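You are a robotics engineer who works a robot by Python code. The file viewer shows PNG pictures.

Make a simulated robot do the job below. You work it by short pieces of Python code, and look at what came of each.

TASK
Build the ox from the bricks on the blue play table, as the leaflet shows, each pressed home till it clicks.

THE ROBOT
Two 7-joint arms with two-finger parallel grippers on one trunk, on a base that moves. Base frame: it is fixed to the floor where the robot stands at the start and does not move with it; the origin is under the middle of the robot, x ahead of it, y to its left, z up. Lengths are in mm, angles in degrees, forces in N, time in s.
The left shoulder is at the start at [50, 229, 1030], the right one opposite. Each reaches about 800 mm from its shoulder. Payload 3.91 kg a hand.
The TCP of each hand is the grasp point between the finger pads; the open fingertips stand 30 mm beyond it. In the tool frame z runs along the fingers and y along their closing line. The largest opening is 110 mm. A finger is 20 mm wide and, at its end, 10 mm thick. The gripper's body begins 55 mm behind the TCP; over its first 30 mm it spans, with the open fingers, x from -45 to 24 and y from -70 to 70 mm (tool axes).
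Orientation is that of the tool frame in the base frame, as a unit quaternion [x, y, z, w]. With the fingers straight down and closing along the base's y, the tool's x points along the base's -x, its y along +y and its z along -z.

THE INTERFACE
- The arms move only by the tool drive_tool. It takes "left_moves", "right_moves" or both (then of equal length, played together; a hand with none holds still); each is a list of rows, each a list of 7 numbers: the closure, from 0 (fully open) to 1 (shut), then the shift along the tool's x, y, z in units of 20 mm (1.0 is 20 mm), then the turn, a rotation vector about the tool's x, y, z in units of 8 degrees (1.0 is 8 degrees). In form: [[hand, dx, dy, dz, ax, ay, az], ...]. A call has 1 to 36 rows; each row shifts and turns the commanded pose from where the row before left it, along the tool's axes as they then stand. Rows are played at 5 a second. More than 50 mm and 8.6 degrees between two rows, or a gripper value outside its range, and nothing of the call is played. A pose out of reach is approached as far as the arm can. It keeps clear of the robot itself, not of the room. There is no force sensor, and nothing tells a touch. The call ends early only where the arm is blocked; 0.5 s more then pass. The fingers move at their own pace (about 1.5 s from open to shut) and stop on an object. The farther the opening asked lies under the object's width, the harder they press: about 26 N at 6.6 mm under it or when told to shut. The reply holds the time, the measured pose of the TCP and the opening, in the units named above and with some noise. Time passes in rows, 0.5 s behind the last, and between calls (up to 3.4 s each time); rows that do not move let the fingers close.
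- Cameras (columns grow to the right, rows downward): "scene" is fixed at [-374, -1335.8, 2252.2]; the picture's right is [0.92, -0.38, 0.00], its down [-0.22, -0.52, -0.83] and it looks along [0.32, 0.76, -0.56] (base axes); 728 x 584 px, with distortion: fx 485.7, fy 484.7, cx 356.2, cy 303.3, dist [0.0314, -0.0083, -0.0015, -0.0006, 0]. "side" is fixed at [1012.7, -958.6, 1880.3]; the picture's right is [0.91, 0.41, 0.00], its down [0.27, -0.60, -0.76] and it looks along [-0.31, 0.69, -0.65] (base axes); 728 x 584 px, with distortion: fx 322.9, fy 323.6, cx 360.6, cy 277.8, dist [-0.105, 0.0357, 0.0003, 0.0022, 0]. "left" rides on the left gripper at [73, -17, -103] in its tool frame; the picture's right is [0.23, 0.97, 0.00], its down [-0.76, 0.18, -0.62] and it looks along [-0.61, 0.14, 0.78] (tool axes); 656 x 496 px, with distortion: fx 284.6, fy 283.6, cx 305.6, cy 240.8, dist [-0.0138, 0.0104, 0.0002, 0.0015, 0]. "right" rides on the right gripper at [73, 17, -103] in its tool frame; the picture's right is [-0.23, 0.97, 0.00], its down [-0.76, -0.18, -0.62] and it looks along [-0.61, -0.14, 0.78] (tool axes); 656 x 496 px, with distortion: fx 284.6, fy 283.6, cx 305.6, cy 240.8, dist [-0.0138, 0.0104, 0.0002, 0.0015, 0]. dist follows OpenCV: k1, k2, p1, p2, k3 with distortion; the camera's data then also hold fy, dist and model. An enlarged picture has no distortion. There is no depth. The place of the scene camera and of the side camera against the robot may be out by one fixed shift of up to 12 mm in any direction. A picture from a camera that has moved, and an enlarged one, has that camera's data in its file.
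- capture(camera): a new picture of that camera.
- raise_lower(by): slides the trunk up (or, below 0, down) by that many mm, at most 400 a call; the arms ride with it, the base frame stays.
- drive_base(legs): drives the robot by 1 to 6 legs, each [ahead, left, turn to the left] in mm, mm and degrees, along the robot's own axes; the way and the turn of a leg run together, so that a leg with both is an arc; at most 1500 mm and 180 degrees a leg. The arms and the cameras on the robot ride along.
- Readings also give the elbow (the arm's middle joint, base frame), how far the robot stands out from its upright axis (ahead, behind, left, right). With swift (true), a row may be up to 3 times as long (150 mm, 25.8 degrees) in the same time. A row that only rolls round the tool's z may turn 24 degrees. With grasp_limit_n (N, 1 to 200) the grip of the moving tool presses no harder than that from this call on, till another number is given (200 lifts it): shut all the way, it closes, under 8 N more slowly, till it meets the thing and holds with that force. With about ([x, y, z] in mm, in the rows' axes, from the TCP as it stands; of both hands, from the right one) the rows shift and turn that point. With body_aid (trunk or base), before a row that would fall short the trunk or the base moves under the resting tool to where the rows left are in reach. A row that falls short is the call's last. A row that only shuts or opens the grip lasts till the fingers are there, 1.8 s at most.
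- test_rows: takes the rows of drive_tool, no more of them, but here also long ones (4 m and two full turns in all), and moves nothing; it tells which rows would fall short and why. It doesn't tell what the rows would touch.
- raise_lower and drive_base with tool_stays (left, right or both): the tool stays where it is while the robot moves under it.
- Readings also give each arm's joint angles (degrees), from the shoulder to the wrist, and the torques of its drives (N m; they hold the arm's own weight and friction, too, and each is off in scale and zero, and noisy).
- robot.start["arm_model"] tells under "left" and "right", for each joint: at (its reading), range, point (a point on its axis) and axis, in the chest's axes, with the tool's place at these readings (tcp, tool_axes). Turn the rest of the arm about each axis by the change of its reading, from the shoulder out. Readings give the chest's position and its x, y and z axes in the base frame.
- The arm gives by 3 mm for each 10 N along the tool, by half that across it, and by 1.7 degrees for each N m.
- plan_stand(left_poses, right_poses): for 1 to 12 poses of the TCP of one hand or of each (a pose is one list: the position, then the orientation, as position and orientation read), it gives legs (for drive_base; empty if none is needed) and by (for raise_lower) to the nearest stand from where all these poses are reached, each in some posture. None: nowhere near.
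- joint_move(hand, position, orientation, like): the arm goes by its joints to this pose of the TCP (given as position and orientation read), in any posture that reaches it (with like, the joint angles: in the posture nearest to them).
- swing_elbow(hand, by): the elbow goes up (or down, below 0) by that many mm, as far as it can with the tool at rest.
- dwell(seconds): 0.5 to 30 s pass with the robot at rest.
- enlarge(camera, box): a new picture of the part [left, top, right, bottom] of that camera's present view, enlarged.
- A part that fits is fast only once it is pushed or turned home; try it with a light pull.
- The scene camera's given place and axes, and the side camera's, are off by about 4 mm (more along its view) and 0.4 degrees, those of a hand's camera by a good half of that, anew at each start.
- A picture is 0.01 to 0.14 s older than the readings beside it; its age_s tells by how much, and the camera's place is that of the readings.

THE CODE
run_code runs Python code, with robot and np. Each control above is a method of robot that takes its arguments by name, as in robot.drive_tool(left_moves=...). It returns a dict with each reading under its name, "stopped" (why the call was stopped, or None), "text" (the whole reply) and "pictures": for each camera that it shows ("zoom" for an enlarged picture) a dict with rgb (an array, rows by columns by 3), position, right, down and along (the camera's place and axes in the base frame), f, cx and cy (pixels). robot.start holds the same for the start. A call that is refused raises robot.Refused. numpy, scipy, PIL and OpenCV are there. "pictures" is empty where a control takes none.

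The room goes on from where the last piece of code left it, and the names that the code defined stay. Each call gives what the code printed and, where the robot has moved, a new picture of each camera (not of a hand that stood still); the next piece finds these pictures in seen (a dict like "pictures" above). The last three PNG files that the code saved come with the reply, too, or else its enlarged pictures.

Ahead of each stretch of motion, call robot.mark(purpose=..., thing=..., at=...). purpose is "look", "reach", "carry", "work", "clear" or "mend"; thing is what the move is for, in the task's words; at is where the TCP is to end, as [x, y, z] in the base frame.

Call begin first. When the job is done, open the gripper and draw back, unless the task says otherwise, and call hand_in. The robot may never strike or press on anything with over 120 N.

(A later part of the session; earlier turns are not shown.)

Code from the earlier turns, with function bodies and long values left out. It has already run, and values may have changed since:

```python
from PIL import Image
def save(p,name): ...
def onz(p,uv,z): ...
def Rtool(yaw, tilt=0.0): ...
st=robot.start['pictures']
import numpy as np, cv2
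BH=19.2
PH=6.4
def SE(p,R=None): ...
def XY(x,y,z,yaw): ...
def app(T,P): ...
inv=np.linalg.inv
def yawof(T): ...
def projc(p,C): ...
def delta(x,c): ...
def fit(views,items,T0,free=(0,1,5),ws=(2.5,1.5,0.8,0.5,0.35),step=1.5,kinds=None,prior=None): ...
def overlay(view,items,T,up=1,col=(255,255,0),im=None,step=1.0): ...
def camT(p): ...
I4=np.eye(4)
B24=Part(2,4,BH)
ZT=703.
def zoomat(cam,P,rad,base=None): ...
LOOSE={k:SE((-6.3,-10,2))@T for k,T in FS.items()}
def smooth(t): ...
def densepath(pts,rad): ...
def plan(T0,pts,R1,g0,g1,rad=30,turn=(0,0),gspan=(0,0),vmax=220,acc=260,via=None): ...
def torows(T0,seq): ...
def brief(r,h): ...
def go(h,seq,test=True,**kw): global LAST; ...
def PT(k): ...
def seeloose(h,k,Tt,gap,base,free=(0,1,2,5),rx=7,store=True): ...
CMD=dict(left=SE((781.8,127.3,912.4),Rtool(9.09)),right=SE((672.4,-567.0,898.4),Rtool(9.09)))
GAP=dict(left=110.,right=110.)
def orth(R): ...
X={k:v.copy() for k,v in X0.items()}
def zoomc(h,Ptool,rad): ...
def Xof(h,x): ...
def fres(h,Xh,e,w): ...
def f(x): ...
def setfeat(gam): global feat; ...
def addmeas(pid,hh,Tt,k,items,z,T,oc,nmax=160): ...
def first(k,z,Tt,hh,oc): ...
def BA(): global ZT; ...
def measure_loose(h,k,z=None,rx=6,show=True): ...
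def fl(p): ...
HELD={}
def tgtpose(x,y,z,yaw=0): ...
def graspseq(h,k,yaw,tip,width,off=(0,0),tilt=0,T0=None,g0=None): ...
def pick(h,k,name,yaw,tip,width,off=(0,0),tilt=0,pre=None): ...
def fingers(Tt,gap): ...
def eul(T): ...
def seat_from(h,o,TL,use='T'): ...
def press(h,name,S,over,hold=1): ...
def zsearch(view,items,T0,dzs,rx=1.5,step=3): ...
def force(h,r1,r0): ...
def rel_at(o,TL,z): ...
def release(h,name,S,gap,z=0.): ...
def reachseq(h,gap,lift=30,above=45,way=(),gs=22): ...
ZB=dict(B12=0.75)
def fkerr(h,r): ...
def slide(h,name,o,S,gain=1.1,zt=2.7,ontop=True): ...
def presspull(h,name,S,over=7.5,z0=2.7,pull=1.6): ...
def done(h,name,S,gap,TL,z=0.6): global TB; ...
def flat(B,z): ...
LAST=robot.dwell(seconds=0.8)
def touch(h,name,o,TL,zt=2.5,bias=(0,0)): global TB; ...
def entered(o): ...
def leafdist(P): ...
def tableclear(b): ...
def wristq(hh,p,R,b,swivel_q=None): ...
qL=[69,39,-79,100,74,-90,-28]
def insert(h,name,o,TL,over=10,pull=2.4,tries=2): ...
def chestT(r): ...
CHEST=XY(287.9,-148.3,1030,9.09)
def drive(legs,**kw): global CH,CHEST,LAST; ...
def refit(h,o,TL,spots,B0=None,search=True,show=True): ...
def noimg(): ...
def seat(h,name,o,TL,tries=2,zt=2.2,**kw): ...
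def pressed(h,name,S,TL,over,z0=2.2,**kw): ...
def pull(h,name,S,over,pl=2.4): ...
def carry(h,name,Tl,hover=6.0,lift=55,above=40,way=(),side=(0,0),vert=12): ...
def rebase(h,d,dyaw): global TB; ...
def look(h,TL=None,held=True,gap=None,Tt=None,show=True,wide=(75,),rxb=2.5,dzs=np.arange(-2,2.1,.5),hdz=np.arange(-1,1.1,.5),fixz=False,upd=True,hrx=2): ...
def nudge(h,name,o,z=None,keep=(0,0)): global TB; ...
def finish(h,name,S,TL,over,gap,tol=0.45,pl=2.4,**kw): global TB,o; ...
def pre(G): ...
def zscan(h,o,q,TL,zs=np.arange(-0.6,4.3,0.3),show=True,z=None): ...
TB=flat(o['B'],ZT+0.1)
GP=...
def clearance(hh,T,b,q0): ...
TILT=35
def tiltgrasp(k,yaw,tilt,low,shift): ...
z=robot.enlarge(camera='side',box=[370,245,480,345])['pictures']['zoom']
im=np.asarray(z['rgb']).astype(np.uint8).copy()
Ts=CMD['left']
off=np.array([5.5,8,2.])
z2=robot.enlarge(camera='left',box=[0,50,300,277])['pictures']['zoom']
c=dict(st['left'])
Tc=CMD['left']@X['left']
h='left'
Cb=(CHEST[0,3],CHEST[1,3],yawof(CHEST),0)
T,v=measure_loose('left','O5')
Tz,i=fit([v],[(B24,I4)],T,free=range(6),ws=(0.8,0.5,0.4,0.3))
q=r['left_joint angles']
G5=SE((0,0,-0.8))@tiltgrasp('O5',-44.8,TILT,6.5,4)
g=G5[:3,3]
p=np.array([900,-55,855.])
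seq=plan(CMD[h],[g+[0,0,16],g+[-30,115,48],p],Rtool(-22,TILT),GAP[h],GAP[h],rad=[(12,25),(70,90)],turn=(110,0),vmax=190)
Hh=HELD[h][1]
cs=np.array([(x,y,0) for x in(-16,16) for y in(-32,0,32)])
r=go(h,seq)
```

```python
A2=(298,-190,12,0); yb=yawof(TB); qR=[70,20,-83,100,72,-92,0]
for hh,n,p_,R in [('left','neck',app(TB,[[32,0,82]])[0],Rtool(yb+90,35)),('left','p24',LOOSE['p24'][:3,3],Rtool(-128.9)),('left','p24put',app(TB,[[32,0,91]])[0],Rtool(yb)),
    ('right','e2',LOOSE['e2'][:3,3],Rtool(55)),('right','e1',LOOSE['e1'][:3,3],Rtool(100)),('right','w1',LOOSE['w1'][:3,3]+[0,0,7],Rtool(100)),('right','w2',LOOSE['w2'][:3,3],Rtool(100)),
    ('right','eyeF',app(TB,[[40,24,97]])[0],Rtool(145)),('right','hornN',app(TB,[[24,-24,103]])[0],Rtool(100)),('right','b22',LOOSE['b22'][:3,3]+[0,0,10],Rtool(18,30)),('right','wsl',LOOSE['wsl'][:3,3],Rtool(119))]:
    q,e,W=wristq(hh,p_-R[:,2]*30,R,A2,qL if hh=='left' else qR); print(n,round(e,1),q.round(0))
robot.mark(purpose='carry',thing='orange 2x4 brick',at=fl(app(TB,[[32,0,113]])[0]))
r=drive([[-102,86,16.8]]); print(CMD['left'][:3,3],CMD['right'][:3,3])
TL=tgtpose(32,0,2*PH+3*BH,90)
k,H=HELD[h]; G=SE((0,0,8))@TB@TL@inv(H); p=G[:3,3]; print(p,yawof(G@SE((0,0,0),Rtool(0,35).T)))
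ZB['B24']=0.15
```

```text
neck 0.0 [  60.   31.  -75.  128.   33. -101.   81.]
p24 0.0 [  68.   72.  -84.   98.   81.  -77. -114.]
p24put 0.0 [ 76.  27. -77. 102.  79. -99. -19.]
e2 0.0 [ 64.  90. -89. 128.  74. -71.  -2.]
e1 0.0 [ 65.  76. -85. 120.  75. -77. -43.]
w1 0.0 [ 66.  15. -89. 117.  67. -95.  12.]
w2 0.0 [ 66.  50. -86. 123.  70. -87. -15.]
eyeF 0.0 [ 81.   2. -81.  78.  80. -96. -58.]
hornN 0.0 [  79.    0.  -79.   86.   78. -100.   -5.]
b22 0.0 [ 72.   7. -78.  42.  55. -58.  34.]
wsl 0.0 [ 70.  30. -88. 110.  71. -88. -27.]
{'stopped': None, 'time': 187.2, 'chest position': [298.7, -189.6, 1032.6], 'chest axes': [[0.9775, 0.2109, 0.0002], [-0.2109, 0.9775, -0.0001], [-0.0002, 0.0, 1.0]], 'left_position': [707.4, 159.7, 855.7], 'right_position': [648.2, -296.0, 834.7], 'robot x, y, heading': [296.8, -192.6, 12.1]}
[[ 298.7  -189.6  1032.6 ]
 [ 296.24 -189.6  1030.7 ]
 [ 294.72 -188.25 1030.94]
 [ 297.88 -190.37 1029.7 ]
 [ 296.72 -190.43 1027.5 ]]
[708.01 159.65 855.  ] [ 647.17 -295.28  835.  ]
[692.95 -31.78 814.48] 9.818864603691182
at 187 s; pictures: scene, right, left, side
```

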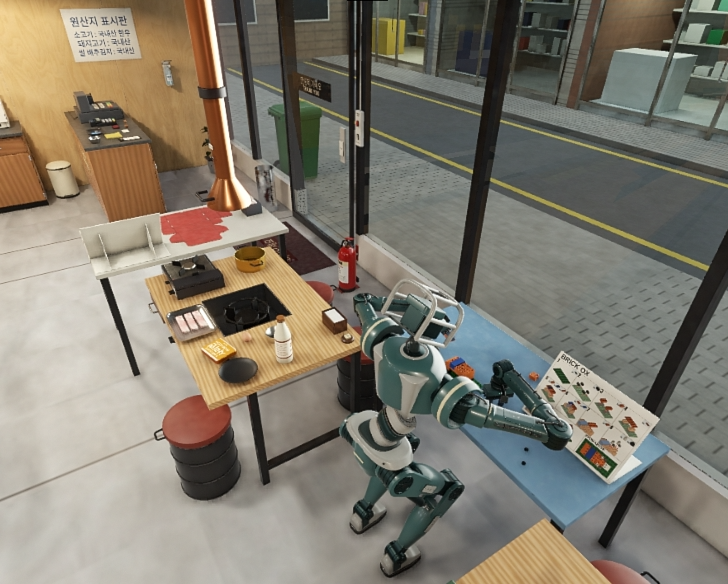

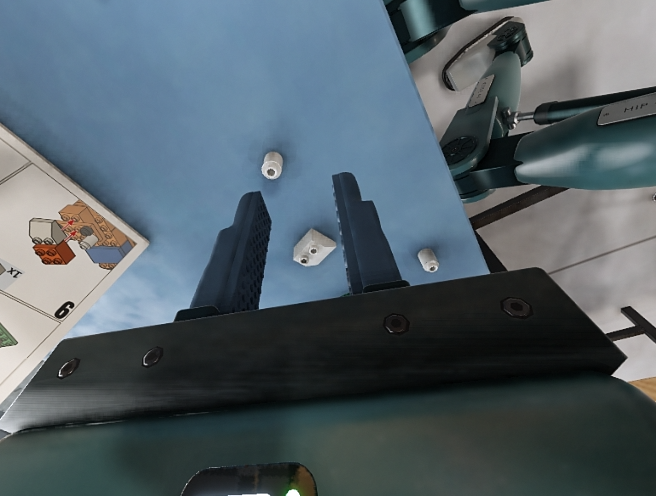

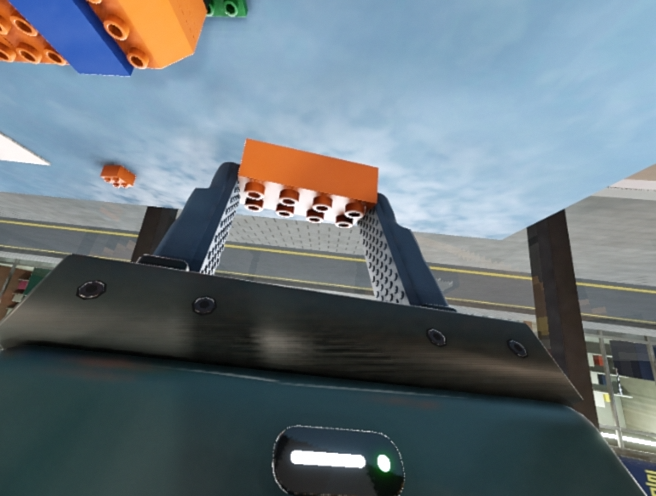

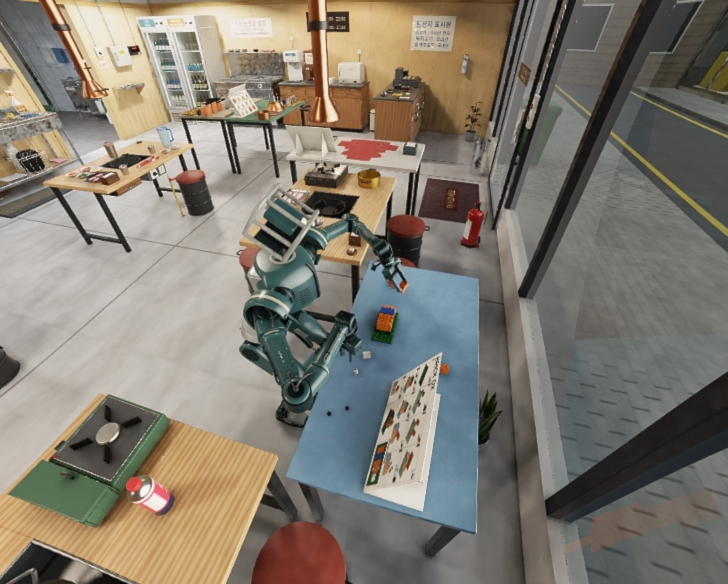

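```python
for k in ('w2','w1','wsl'): measure_loose('right',k,show=False)
def inhand6(h,show=False):
    k,H=HELD[h]; q=PT(k); Tt=CMD[h]; z1=zoomc(h,app(H,[[0,0,q.h/2]])[0],np.hypot(q.nx,q.ny)*8*1.1+10); v=(z1,Tt@X[h],fingers(Tt,LAST[h+'_finger_gap']))
    T=zsearch(v,[(q,I4)],Tt@H,np.arange(-2,2.1,.5),rx=2,step=1); T,i=fit([v],[(q,I4)],T,free=range(6),ws=(1.2,0.8,0.5,0.4,0.3),step=1)
    D=inv(Tt@H)@T; print('in hand',D[:3,3],eul(D),i)
    if show: Image.fromarray(overlay(v,[(q,I4)],T,1,col=(255,0,255),step=2)).save('a.png')
    return inv(Tt)@T
H6=inhand6(h); HELD[h]=('O5',H6)
G=SE((0,0,8))@TB@TL@inv(H6); p=G[:3,3]
seq=plan(CMD[h],[p+[0,0,42],p+[0,0,4]],G[:3,:3],GAP[h],GAP[h],rad=[(70,26)],turn=(0,40))+[(SE((0,0,z))@G,GAP[h]) for z in (1.5,0.3,0,0)]
robot.mark(purpose='carry',thing='orange 2x4 brick',at=fl(p)); r=go(h,seq); r0=r
o=look(h,TL,rxb=3.5,wide=(85,))
```

```text
w2 [ 678.62 -284.6   699.17] 0.0 {'n': 163, 'of': 163, 'med': 0.047, 'inl': 0.96} moved [-0.8  -0.47] | free z [ 678.53 -284.71  699.45] {'n': 163, 'of': 163, 'med': 0.043, 'inl': 0.96}
w1 [ 581.87 -122.41  699.17] 0.0 {'n': 101, 'of': 101, 'med': 0.057, 'inl': 0.77} moved [-1.12  0.31] | free z [ 582.09 -123.98  700.87] {'n': 99, 'of': 100, 'med': 0.014, 'inl': 0.88}
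wsl [ 684.9  -184.95  699.17] 119.17 {'n': 260, 'of': 261, 'med': 0.056, 'inl': 0.78} moved [-0.94 -0.1 ] | free z [ 684.87 -185.02  699.26] {'n': 258, 'of': 261, 'med': 0.054, 'inl': 0.79}
in hand [ 0.28 -0.07 -0.55] [-0.24  0.42 -0.04] {'n': 492, 'of': 497, 'med': 0.048, 'inl': 0.91}
left t 189.8 pos [691.2 -31.2 815.7] meas-cmd [-1.22  0.77  0.77] rot [-0.01 -0.01 -0.09] gap 62.5 stopped None 
   q [64.5, 30.9, -78.1, 127.5, 35.5, -99.5, 83.3] elbow [512.5, 238.0, 919.9] chest [298.9, -189.6, 1030.6]
held: shift [-0.41 -0.07  0.15] yaw -0.01 0.9 | pnp z -0.00 | 6dof tilt [-0.02  0.03] 0.93
build: shift [1.26 1.1  0.29] rot [-0.17  0.02 -0.26] {'n': 2743, 'of': 2774, 'med': 0.093, 'inl': 0.7}
 part vs seat [-1.22 -1.59  7.87] [ 0.17 -0.02  0.25] | 6dof [-1.25 -1.35  7.72] [ 0.14 -0.05  0.25]
at 190 s; pictures: scene, left, side, m.png
```

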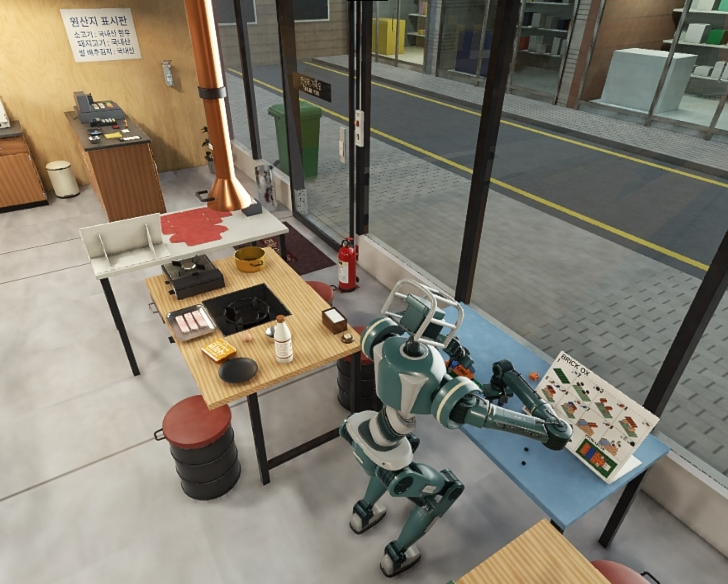

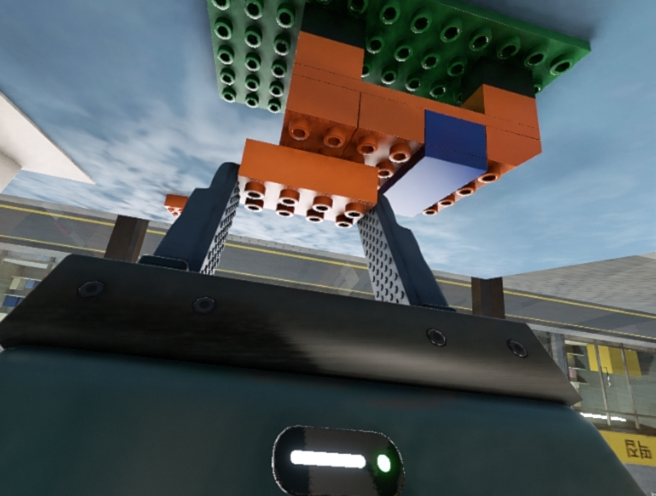

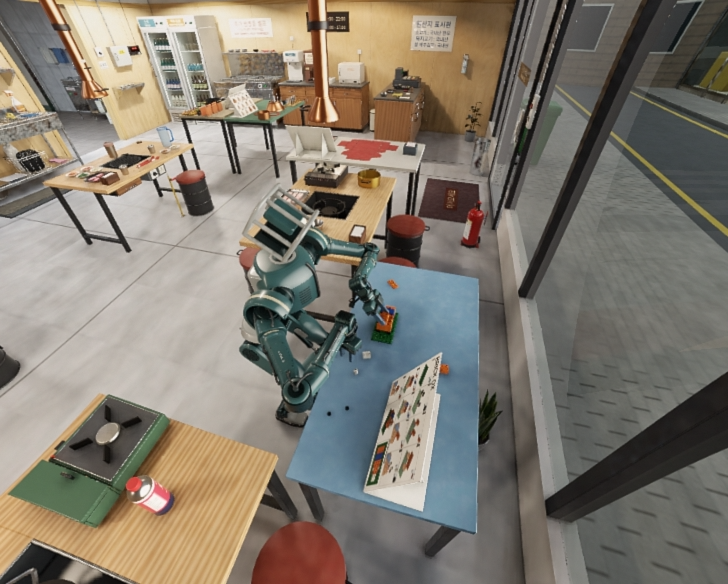

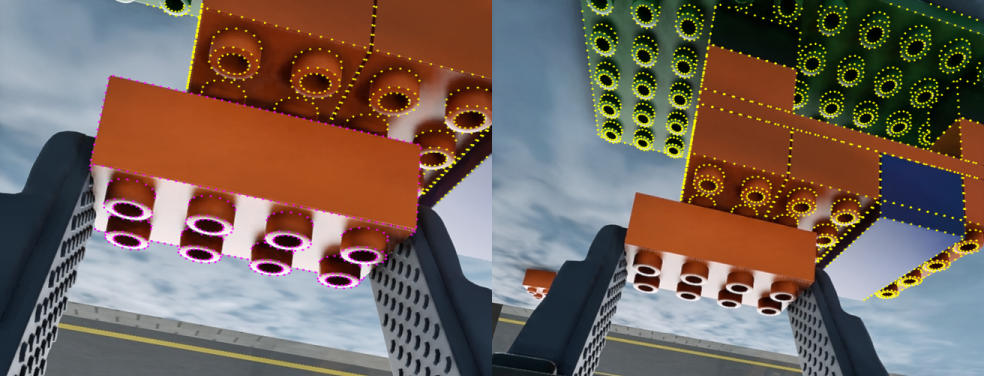

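```python
zz=zoomc(h,app(inv(CMD[h])@o['B'],[[-35,-32,58]])[0],48); save(zz,'a.png')
ZB['B24']=0.03; o=look(h,TL,rxb=3.5,wide=(85,),show=False)
nudge(h,'orange 2x4 brick',o,5.3)
o=look(h,TL,fixz=True,show=False,wide=(85,))
S,o,ok=seat(h,'orange 2x4 brick',o,TL,wide=(85,)); print(ok)
if ok: o=pressed(h,'orange 2x4 brick',S,TL,9.5,wide=(85,))
```

```text
held: shift [ 0.19  0.02 -0.12] yaw -0.02 0.92 | pnp z -0.15 | 6dof tilt [-0.    0.05] 0.91
build: shift [1.26 1.11 0.28] rot [-0.17  0.02 -0.26] {'n': 2778, 'of': 2811, 'med': 0.092, 'inl': 0.7}
 part vs seat [-1.24 -1.41  7.76] [ 0.17 -0.02  0.23] | 6dof [-1.25 -1.37  7.73] [ 0.12 -0.03  0.23]
left t 190.8 pos [692.7 -33.5 814.1] meas-cmd [-1.31 -0.6   1.63] rot [-0.04 -0.   -0.31] gap 62.5 stopped None 
   q [64.4, 30.7, -78.3, 127.0, 35.2, -99.2, 83.2] elbow [515.9, 234.0, 914.7] chest [298.9, -189.6, 1030.6]
held: shift [0.01 0.01 0.  ] yaw 0.00 0.92 | pnp z -0.04 | 6dof tilt [-0.01  0.05] 0.91
build: shift [-0.36 -0.06 -0.77] rot [ 0.04  0.03 -0.27] {'n': 2778, 'of': 2822, 'med': 0.097, 'inl': 0.65}
 part vs seat [0.31 0.28 6.09] [ 0.13 -0.05  0.27] | 6dof [0.31 0.32 6.05] [ 0.08 -0.05  0.27]
left t 192.1 pos [693.1 -31.5 810.3] meas-cmd [-0.57  1.07  1.72] rot [ 0.18 -0.21 -0.17] gap 62.5 stopped None 
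   q [64.7, 31.1, -79.4, 126.9, 34.9, -98.0, 83.3] elbow [512.5, 240.9, 916.8] chest [297.8, -188.7, 1031.4]
held: shift [0. 0. 0.] yaw -0.01 0.92 | pnp z -0.04 | 6dof tilt [-0.    0.05] 0.91
build: shift [-0.09 -0.45 -1.32] rot [-0.14  0.02  0.04] {'n': 2806, 'of': 2842, 'med': 0.11, 'inl': 0.63}
 part vs seat [0.06 0.26 3.53] [ 0.27 -0.07 -0.05] | 6dof [0.05 0.3  3.49] [ 0.22 -0.07 -0.04]
True
left t 193.4 pos [693.2 -32.5 807.1] meas-cmd [-0.47  0.07 10.22] rot [-0.07 -1.47 -0.14] gap 62.7 stopped None 
   q [64.0, 31.2, -80.2, 127.1, 32.6, -97.8, 83.6] elbow [510.7, 239.0, 916.1] chest [295.9, -189.4, 1032.3]
force [ -0.44  -0.67 -15.72]
held: shift [0.03 0.   0.08] yaw 0.02 0.85 | pnp z 0.05 | 6dof tilt [-0.01  0.27] 0.85
build: shift [ 0.21 -1.93 -0.29] rot [-1.2  -0.18 -0.04] {'n': 2790, 'of': 2824, 'med': 0.103, 'inl': 0.66}
 part vs seat [0.01 0.52 0.3 ] [1.33 0.13 0.06] | 6dof [0.01 0.46 0.26] [1.06 0.11 0.06]
at 193 s; pictures: scene, left, side, a.png, m.png
```

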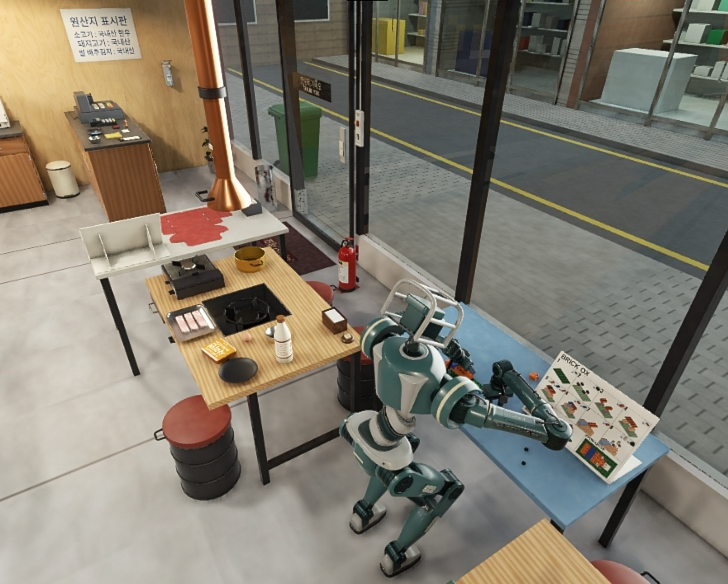

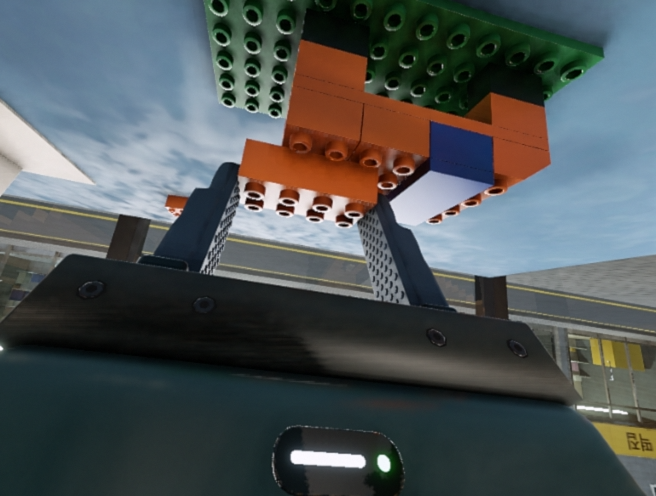

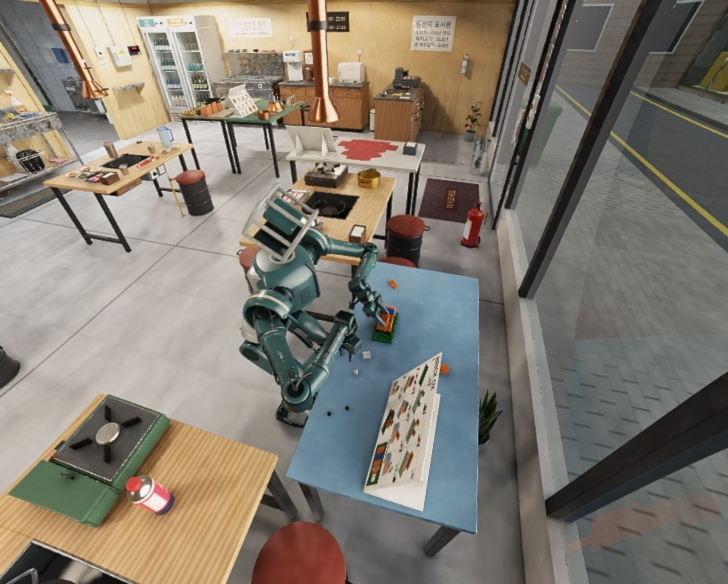

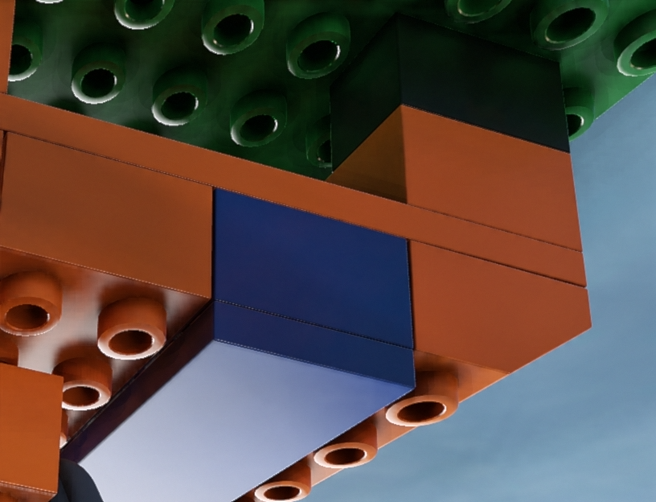

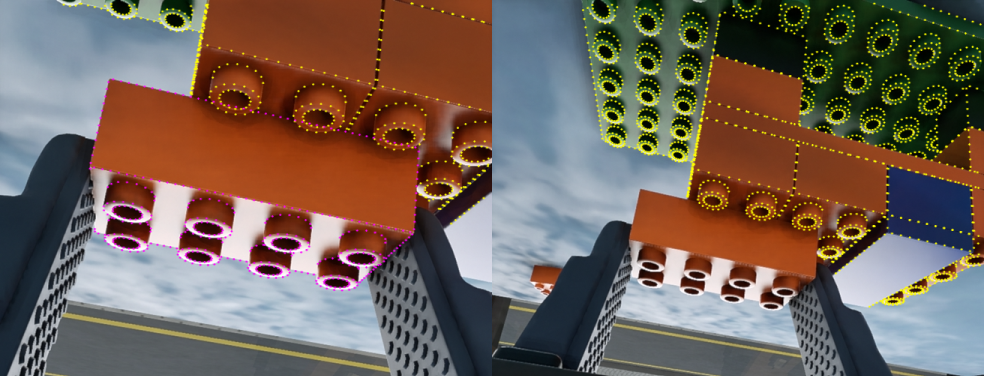

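```python
ctr=(o['B']@TL)[:3,3]; ax=o['B'][:3,0]
def lev(a,z): return SE((0,0,z))@delta(np.r_[0,0,0,ax*a],ctr)@S
robot.mark(purpose='work',thing='orange 2x4 brick',at=fl(S[:3,3]))
r=go(h,[(lev(-0.9,-10),GAP[h]),(lev(-1.7,-10.5),GAP[h]),(lev(-1.7,-10.5),GAP[h])],test=False); print(force(h,r,r0))
o=look(h,TL,Tt=S,rxb=2,dzs=np.arange(-2,2.1,.5),wide=(85,))
```

```text
left t 194.1 pos [693.9 -32.  806.6] meas-cmd [-0.87  0.39 10.35] rot [-0.02 -2.18 -0.13] gap 62.5 stopped None 
   q [64.1, 31.0, -79.8, 126.6, 33.6, -97.8, 83.3] elbow [508.9, 238.5, 915.2] chest [295.6, -189.4, 1032.1]
[  1.34  -0.96 -17.6 ]
held: shift [0.   0.01 0.21] yaw -0.04 0.69 | pnp z 0.18 | 6dof tilt [0.07 0.87] 0.89
build: shift [ 0.22 -1.33  0.21] rot [-0.59 -0.15 -0.11] {'n': 2794, 'of': 2826, 'med': 0.101, 'inl': 0.66}
 part vs seat [-0.04  0.72  0.01] [0.72 0.1  0.09] | 6dof [-0.07  0.49 -0.09] [-0.16  0.17  0.18]
at 194 s; pictures: scene, side, m.png
```

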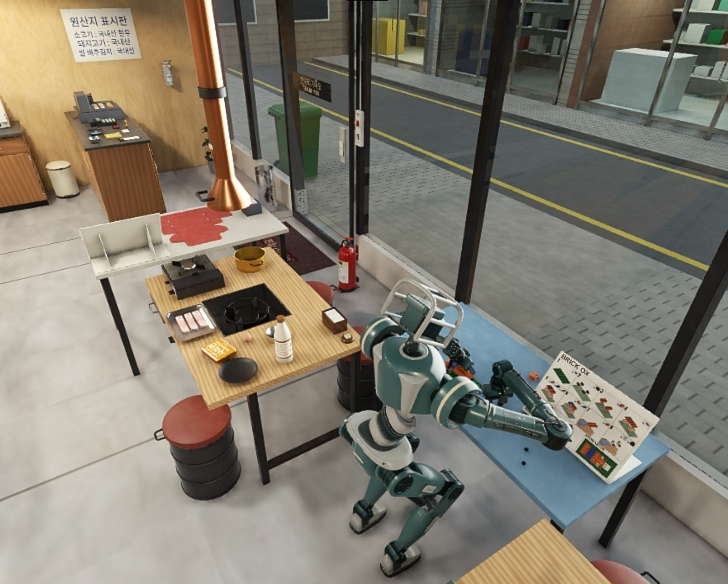

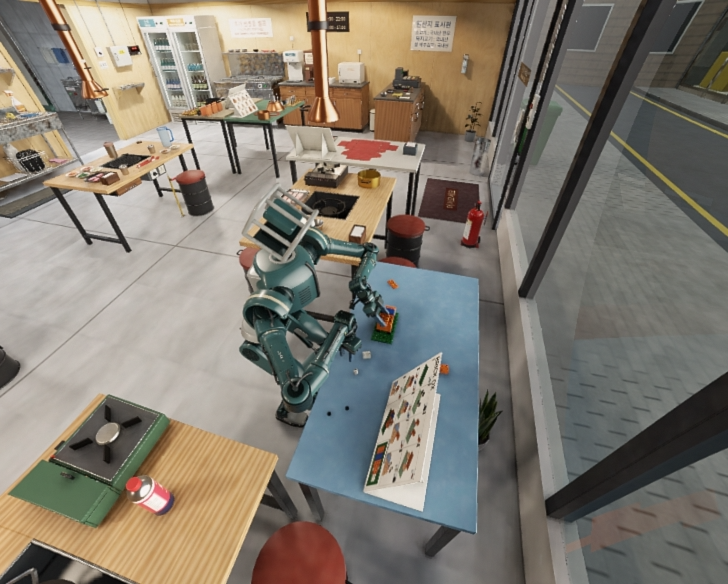

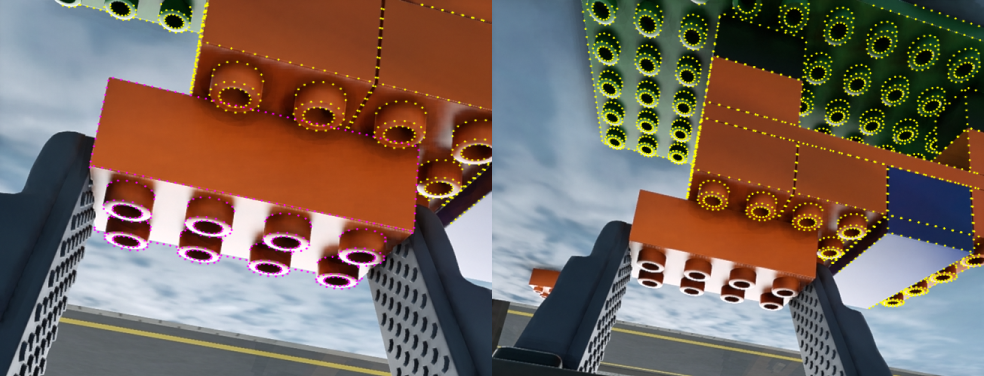

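```python
HELD[h]=('O5',inv(S)@o['T6'])
robot.mark(purpose='work',thing='orange 2x4 brick',at=fl(S[:3,3]+[0,0,2]))
go(h,[(lev(a,z),GAP[h]) for a,z in ((-0.7,-5.5),(0.2,-1),(0.4,2.4),(0.4,2.4))],test=False)
o=look(h,TL,rxb=2,dzs=np.arange(-2,3.6,.5),wide=(85,))
```

```text
left t 195.0 pos [693.  -32.5 807.9] meas-cmd [-0.41  0.11 -0.79] rot [ 0.05 -0.07 -0.26] gap 62.5 stopped None 
   q [64.2, 31.0, -79.4, 127.1, 34.0, -98.2, 83.4] elbow [511.7, 235.8, 914.5] chest [298.3, -189.3, 1031.6]
held: shift [-0.12 -0.02  0.06] yaw -0.01 0.87 | pnp z 0.03 | 6dof tilt [-0.  -0.1] 0.88
build: shift [ 0.2  -0.73  2.6 ] rot [-0.13 -0.13 -0.11] {'n': 2797, 'of': 2829, 'med': 0.098, 'inl': 0.66}
 part vs seat [-0.05  0.33 -0.02] [-0.22  0.16  0.17] | 6dof [-0.06  0.46 -0.06] [-0.12  0.16  0.16]
at 195 s; pictures: scene, side, m.png
```

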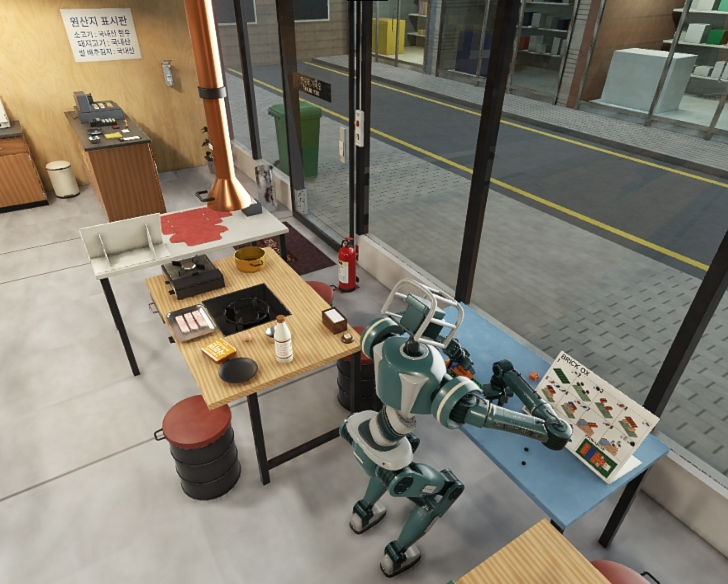

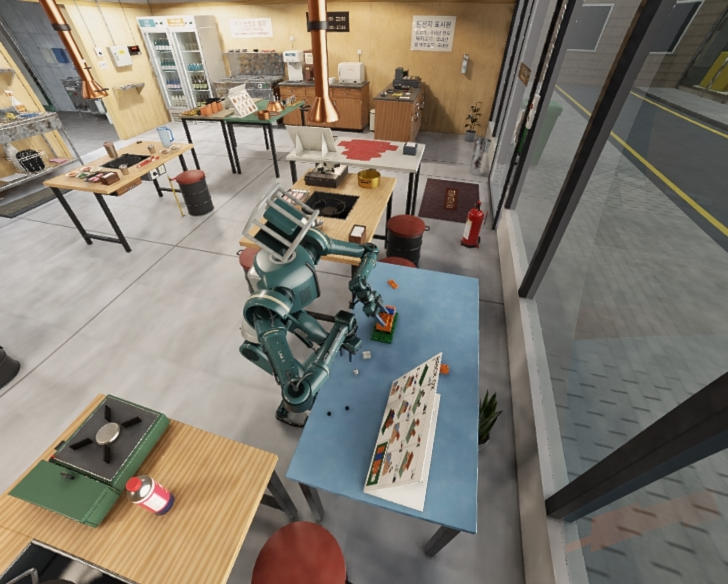

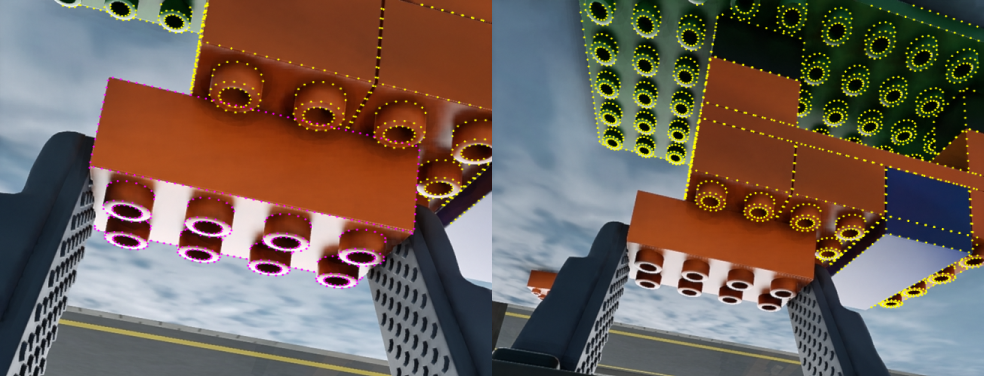

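```python
TB=flat(o['B'],ZT+0.1); print(TB[:3,3],yawof(TB))
done(h,'orange 2x4 brick',lev(0.4,0),70,TL,z=0.4)
def pre(G):
    p=G[:3,3]; p0=CMD[h][:3,3]
    return plan(CMD[h],[p0+[0,0,50],p+[0,0,85],p],G[:3,:3],GAP[h],80,rad=[(26,70),(90,55)],turn=(30,45),gspan=(30,45))
r=pick(h,'p24','orange 2x4 plate',yawof(LOOSE['p24'])+180,1.0,63.6,pre=pre)
assert 60<r['left_finger_gap']<65
TL=tgtpose(32,0,2*PH+4*BH,0); ZB['P24']=0.15
r=carry(h,'orange 2x4 plate',TL,lift=122,above=34); r0=r
o=look(h,TL,rxb=3)
```

```text
[701.01   0.97 699.27] -80.81918544775465
left t 195.9 pos [692.8 -31.8 806.2] meas-cmd [-0.61  0.81 -0.49] rot [ 0.05 -0.07 -0.26] gap 69.6 stopped None 
   q [64.1, 31.1, -79.5, 127.0, 33.8, -98.1, 83.4] elbow [512.6, 239.0, 914.0] chest [298.2, -189.3, 1031.9]
left t 200.3 pos [631.6 294.4 730.4] meas-cmd [-0.42  0.95  0.23] rot [-0.   -0.26 -0.05] gap 62.9 stopped None 
   q [52.5, 70.2, -63.7, 98.2, 76.7, -82.4, 65.0] elbow [337.9, 346.4, 962.8] chest [298.2, -189.3, 1031.2]
left t 204.0 pos [705.4 -30.8 827. ] meas-cmd [-0.72 -0.18  1.13] rot [ 0.25 -0.06  0.1 ] gap 62.9 stopped None 
   q [76.2, 26.1, -76.2, 102.4, 79.1, -100.0, 160.7] elbow [548.7, 220.7, 966.7] chest [298.2, -189.3, 1031.8]
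held: shift [-0.    0.1  -0.39] yaw 0.12 0.9 | pnp z -0.54 | 6dof tilt [ 0.05 -0.49] 0.9
build: shift [ 0.34 -0.83 -0.41] rot [-0.25 -0.24  0.45] {'n': 2517, 'of': 2563, 'med': 0.083, 'inl': 0.69}
 part vs seat [0.07 0.27 5.89] [ 0.25  0.24 -0.33] | 6dof [0.13 0.27 5.88] [ 0.29 -0.25 -0.34]
at 204 s; pictures: scene, left, side, m.png
```

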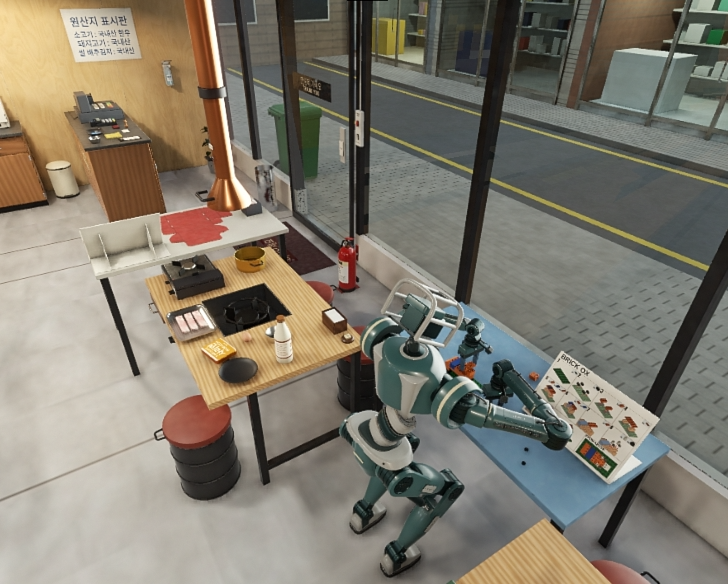

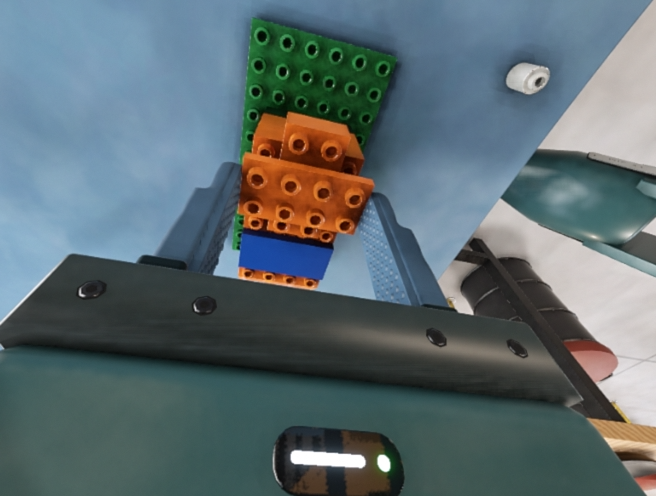

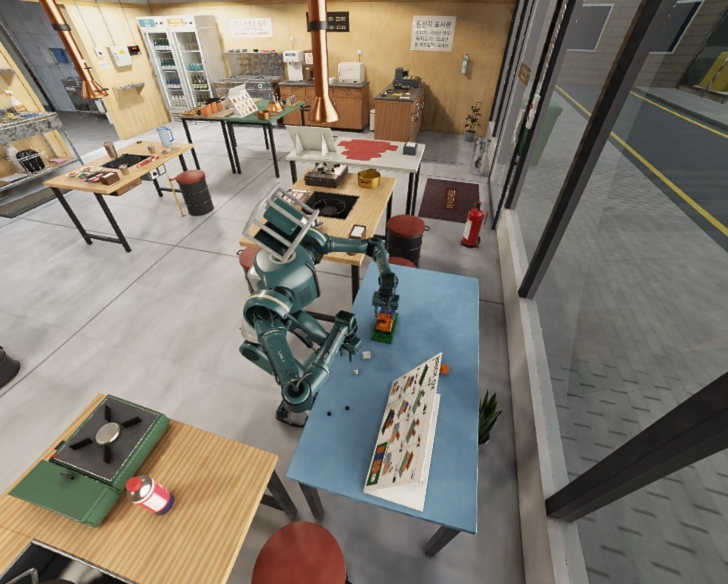

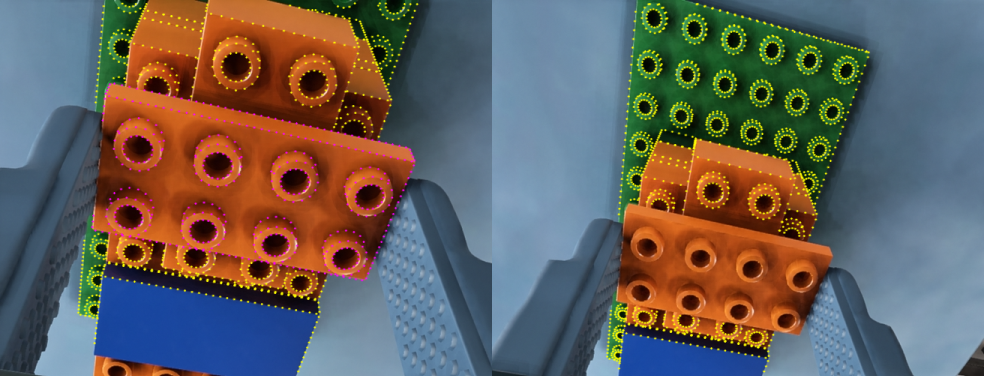

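```python
S,o,ok=seat(h,'orange 2x4 plate',o,TL); print(ok)
if ok: o=pressed(h,'orange 2x4 plate',S,TL,8.5)
```

```text
left t 205.3 pos [705.7 -31.6 824.4] meas-cmd [-0.14 -1.    2.22] rot [ 0.26 -0.22 -0.06] gap 62.9 stopped None 
   q [76.0, 26.0, -76.3, 102.3, 78.8, -99.9, 161.3] elbow [544.4, 218.4, 966.5] chest [298.0, -189.4, 1031.9]
held: shift [0. 0. 0.] yaw 0.00 0.9 | pnp z -0.15 | 6dof tilt [ 0.05 -0.52] 0.91
build: shift [-0.88  0.4  -1.78] rot [ 0.   -0.03 -0.18] {'n': 2567, 'of': 2643, 'med': 0.081, 'inl': 0.69}
 part vs seat [ 0.9  -0.27  3.96] [0.24 0.27 0.18] | 6dof [ 0.98 -0.27  3.95] [ 0.29 -0.26  0.17]
slide [-1.15  0.27]
left t 205.8 pos [705.9 -31.1 824.4] meas-cmd [-0.02 -1.68  2.22] rot [ 0.34 -0.14 -0.24] gap 62.9 stopped None 
   q [76.0, 26.1, -76.2, 102.3, 78.9, -99.9, 161.2] elbow [544.4, 218.4, 966.5] chest [298.0, -189.4, 1031.8]
held: shift [-0. -0.  0.] yaw -0.00 0.91 | pnp z -0.15 | 6dof tilt [ 0.05 -0.53] 0.9
build: shift [-1.68  0.53 -1.77] rot [ 0.01 -0.   -0.33] {'n': 2580, 'of': 2651, 'med': 0.081, 'inl': 0.7}
 part vs seat [ 0.52 -0.03  3.97] [0.23 0.25 0.15] | 6dof [ 0.6  -0.03  3.96] [ 0.28 -0.29  0.14]
slide [-0.72  0.  ]
left t 206.3 pos [705.6 -28.3 824.2] meas-cmd [-0.21  0.41  2.02] rot [ 0.34 -0.14 -0.07] gap 62.9 stopped None 
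   q [75.9, 26.4, -76.2, 102.5, 78.8, -99.8, 160.5] elbow [543.8, 224.2, 964.6] chest [298.1, -189.3, 1031.8]
held: shift [-0.  0.  0.] yaw -0.01 0.9 | pnp z -0.15 | 6dof tilt [ 0.05 -0.53] 0.91
build: shift [-1.7   0.51 -0.98] rot [ 0.    0.04 -0.19] {'n': 2564, 'of': 2627, 'med': 0.082, 'inl': 0.69}
 part vs seat [-0.24 -0.1   3.21] [ 0.24  0.2  -0.15] | 6dof [-0.17 -0.1   3.21] [ 0.29 -0.32 -0.16]
True
left t 207.4 pos [704.9 -27.9 819.6] meas-cmd [-0.91  0.81  8.12] rot [ 0.42 -0.21  0.09] gap 62.9 stopped None 
   q [75.4, 26.4, -76.4, 102.3, 78.2, -99.5, 160.4] elbow [541.7, 220.8, 962.5] chest [296.8, -188.8, 1032.9]
force [  2.32  -1.47 -13.78]
held: shift [ 0.03 -0.    0.04] yaw 0.01 0.9 | pnp z -0.11 | 6dof tilt [ 0.04 -0.38] 0.89
build: shift [-1.65  0.31  0.27] rot [-0.1  -0.01 -0.15] {'n': 2582, 'of': 2645, 'med': 0.081, 'inl': 0.7}
 part vs seat [-0.21 -0.07 -0.23] [ 0.34  0.25 -0.19] | 6dof [-0.17 -0.07 -0.26] [ 0.38 -0.13 -0.2 ]
at 207 s; pictures: scene, left, side, m.png
```

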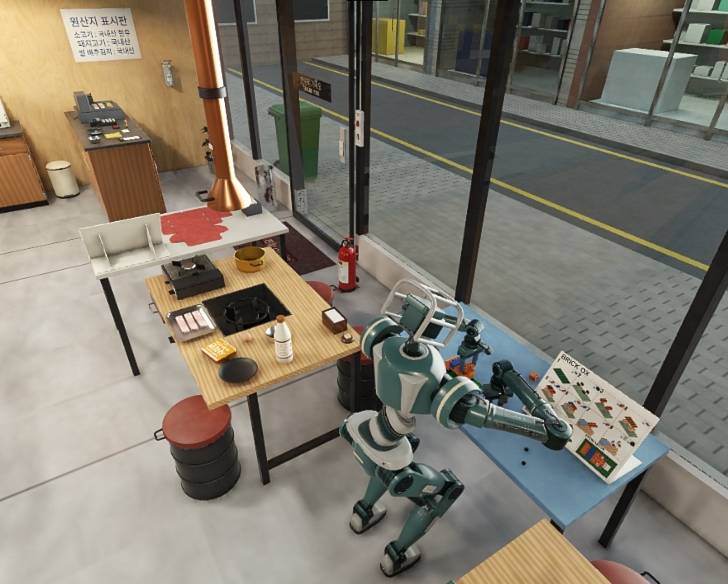

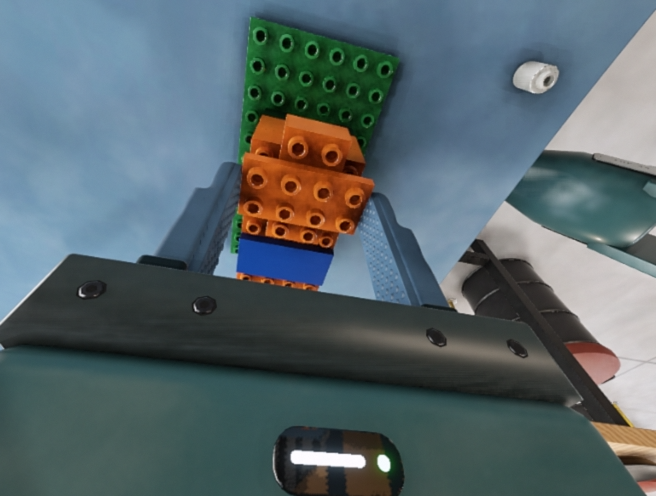

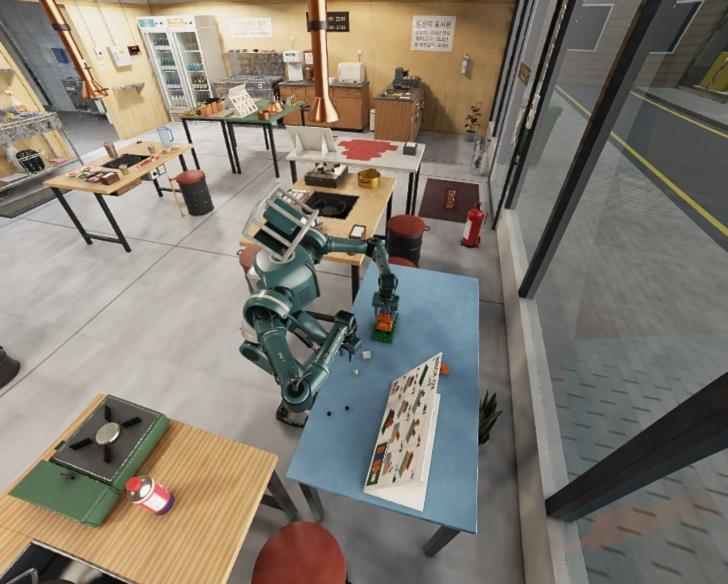

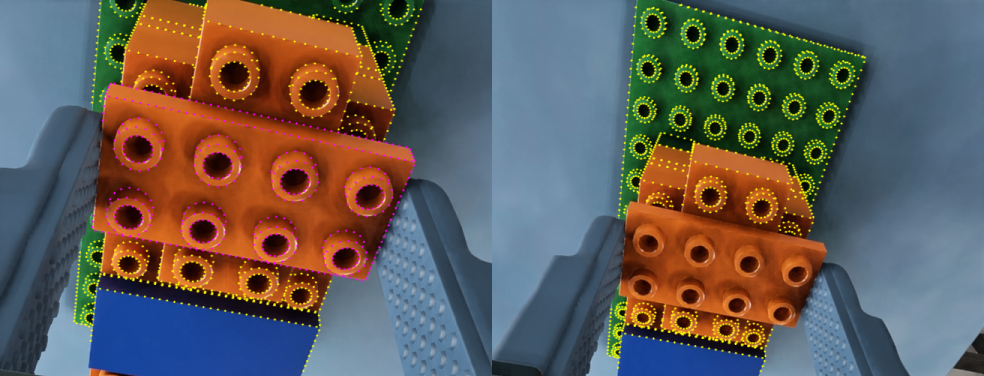

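```python
finish(h,'orange 2x4 plate',S,TL,8.5,73); print(TB[:3,3],yawof(TB))
p=np.array([720,235,865.]); p0=CMD[h][:3,3]
robot.mark(purpose='clear',thing='orange 2x4 plate',at=fl(p))
go(h,plan(CMD[h],[p0+[0,0,42],p],Rtool(40),GAP[h],48,rad=[(22,80)],turn=(26,0),gspan=(45,0)))
h='right'; YB=yawof(TB)
def hoverround(h,k,name,yaw,gap,off,hz,start=()):
    LOOSE[k]=XY(*LOOSE[k][:2,3],ZT,yaw); G,T=graspseq(h,k,yaw,hz,15.6,off); p=G[:3,3]
    robot.mark(purpose='reach',thing=name,at=fl(p))
    seq=plan(CMD[h],[*start,p+[0,0,50],p],G[:3,:3],GAP[h],gap,rad=[(22,70)]*len(start)+[(80,36)],turn=(26 if start else 0,14),gspan=(24 if start else 0,20))
    go(h,seq+[seq[-1]]); T,v=measure_loose(h,k); LOOSE[k]=XY(*T[:2,3],ZT,yaw); return v
v=hoverround(h,'e2','black round plate (eye)',YB+135,30,(-5.7,0),20)
```

```text
left t 208.4 pos [706.  -29.7 822.7] meas-cmd [ 0.19 -0.99  0.32] rot [ 0.17 -0.15  0.09] gap 62.9 stopped None 
   q [76.3, 26.6, -77.0, 102.6, 79.1, -99.1, 160.7] elbow [545.7, 224.2, 969.0] chest [299.0, -188.0, 1032.4]
held: shift [0.01 0.01 0.03] yaw -0.01 0.91 | pnp z -0.12 | 6dof tilt [ 0.05 -0.4 ] 0.9
build: shift [-1.51  0.46  2.68] rot [ 0.   -0.08 -0.15] {'n': 2583, 'of': 2648, 'med': 0.078, 'inl': 0.72}
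 part vs seat [-0.2  -0.07 -0.25] [ 0.24  0.32 -0.19] | 6dof [-0.17 -0.07 -0.28] [ 0.3  -0.08 -0.21]
left t 209.1 pos [705.1 -28.4 820.3] meas-cmd [-0.71  0.31  0.12] rot [ 0.25 -0.06  0.09] gap 73.0 stopped None 
   q [76.1, 26.7, -77.1, 102.5, 78.9, -98.9, 160.5] elbow [546.6, 221.1, 968.5] chest [299.0, -188.0, 1032.5]
[700.46   2.09 699.27] -80.51673760071208
left t 212.1 pos [719.  234.8 866.1] meas-cmd [-1.  -0.2  1.1] rot [ 0.11  0.04 -0.13] gap 48.0 stopped None 
   q [79.9, 54.7, -71.2, 89.5, 84.0, -100.5, 61.4] elbow [437.4, 320.5, 1001.4] chest [299.0, -189.6, 1030.9]
right t 215.3 pos [ 661.6 -494.9  749.3] meas-cmd [ 1.19 -0.18  0.13] rot [-0.25 -0.26  0.07] gap 30.5 stopped None 
   q [62.4, 92.8, -83.4, 129.4, 77.5, -72.9, -3.7] elbow [464.8, -704.4, 1031.2] chest [299.0, -189.6, 1030.9]
e2 [ 662.79 -489.66  699.17] 54.48 {'n': 128, 'of': 129, 'med': 0.091, 'inl': 0.67} moved [-0.93  0.42] | free z [ 663.55 -489.    697.28] {'n': 128, 'of': 129, 'med': 0.066, 'inl': 0.83}
at 215 s; pictures: scene, right, left, side, m.png
```

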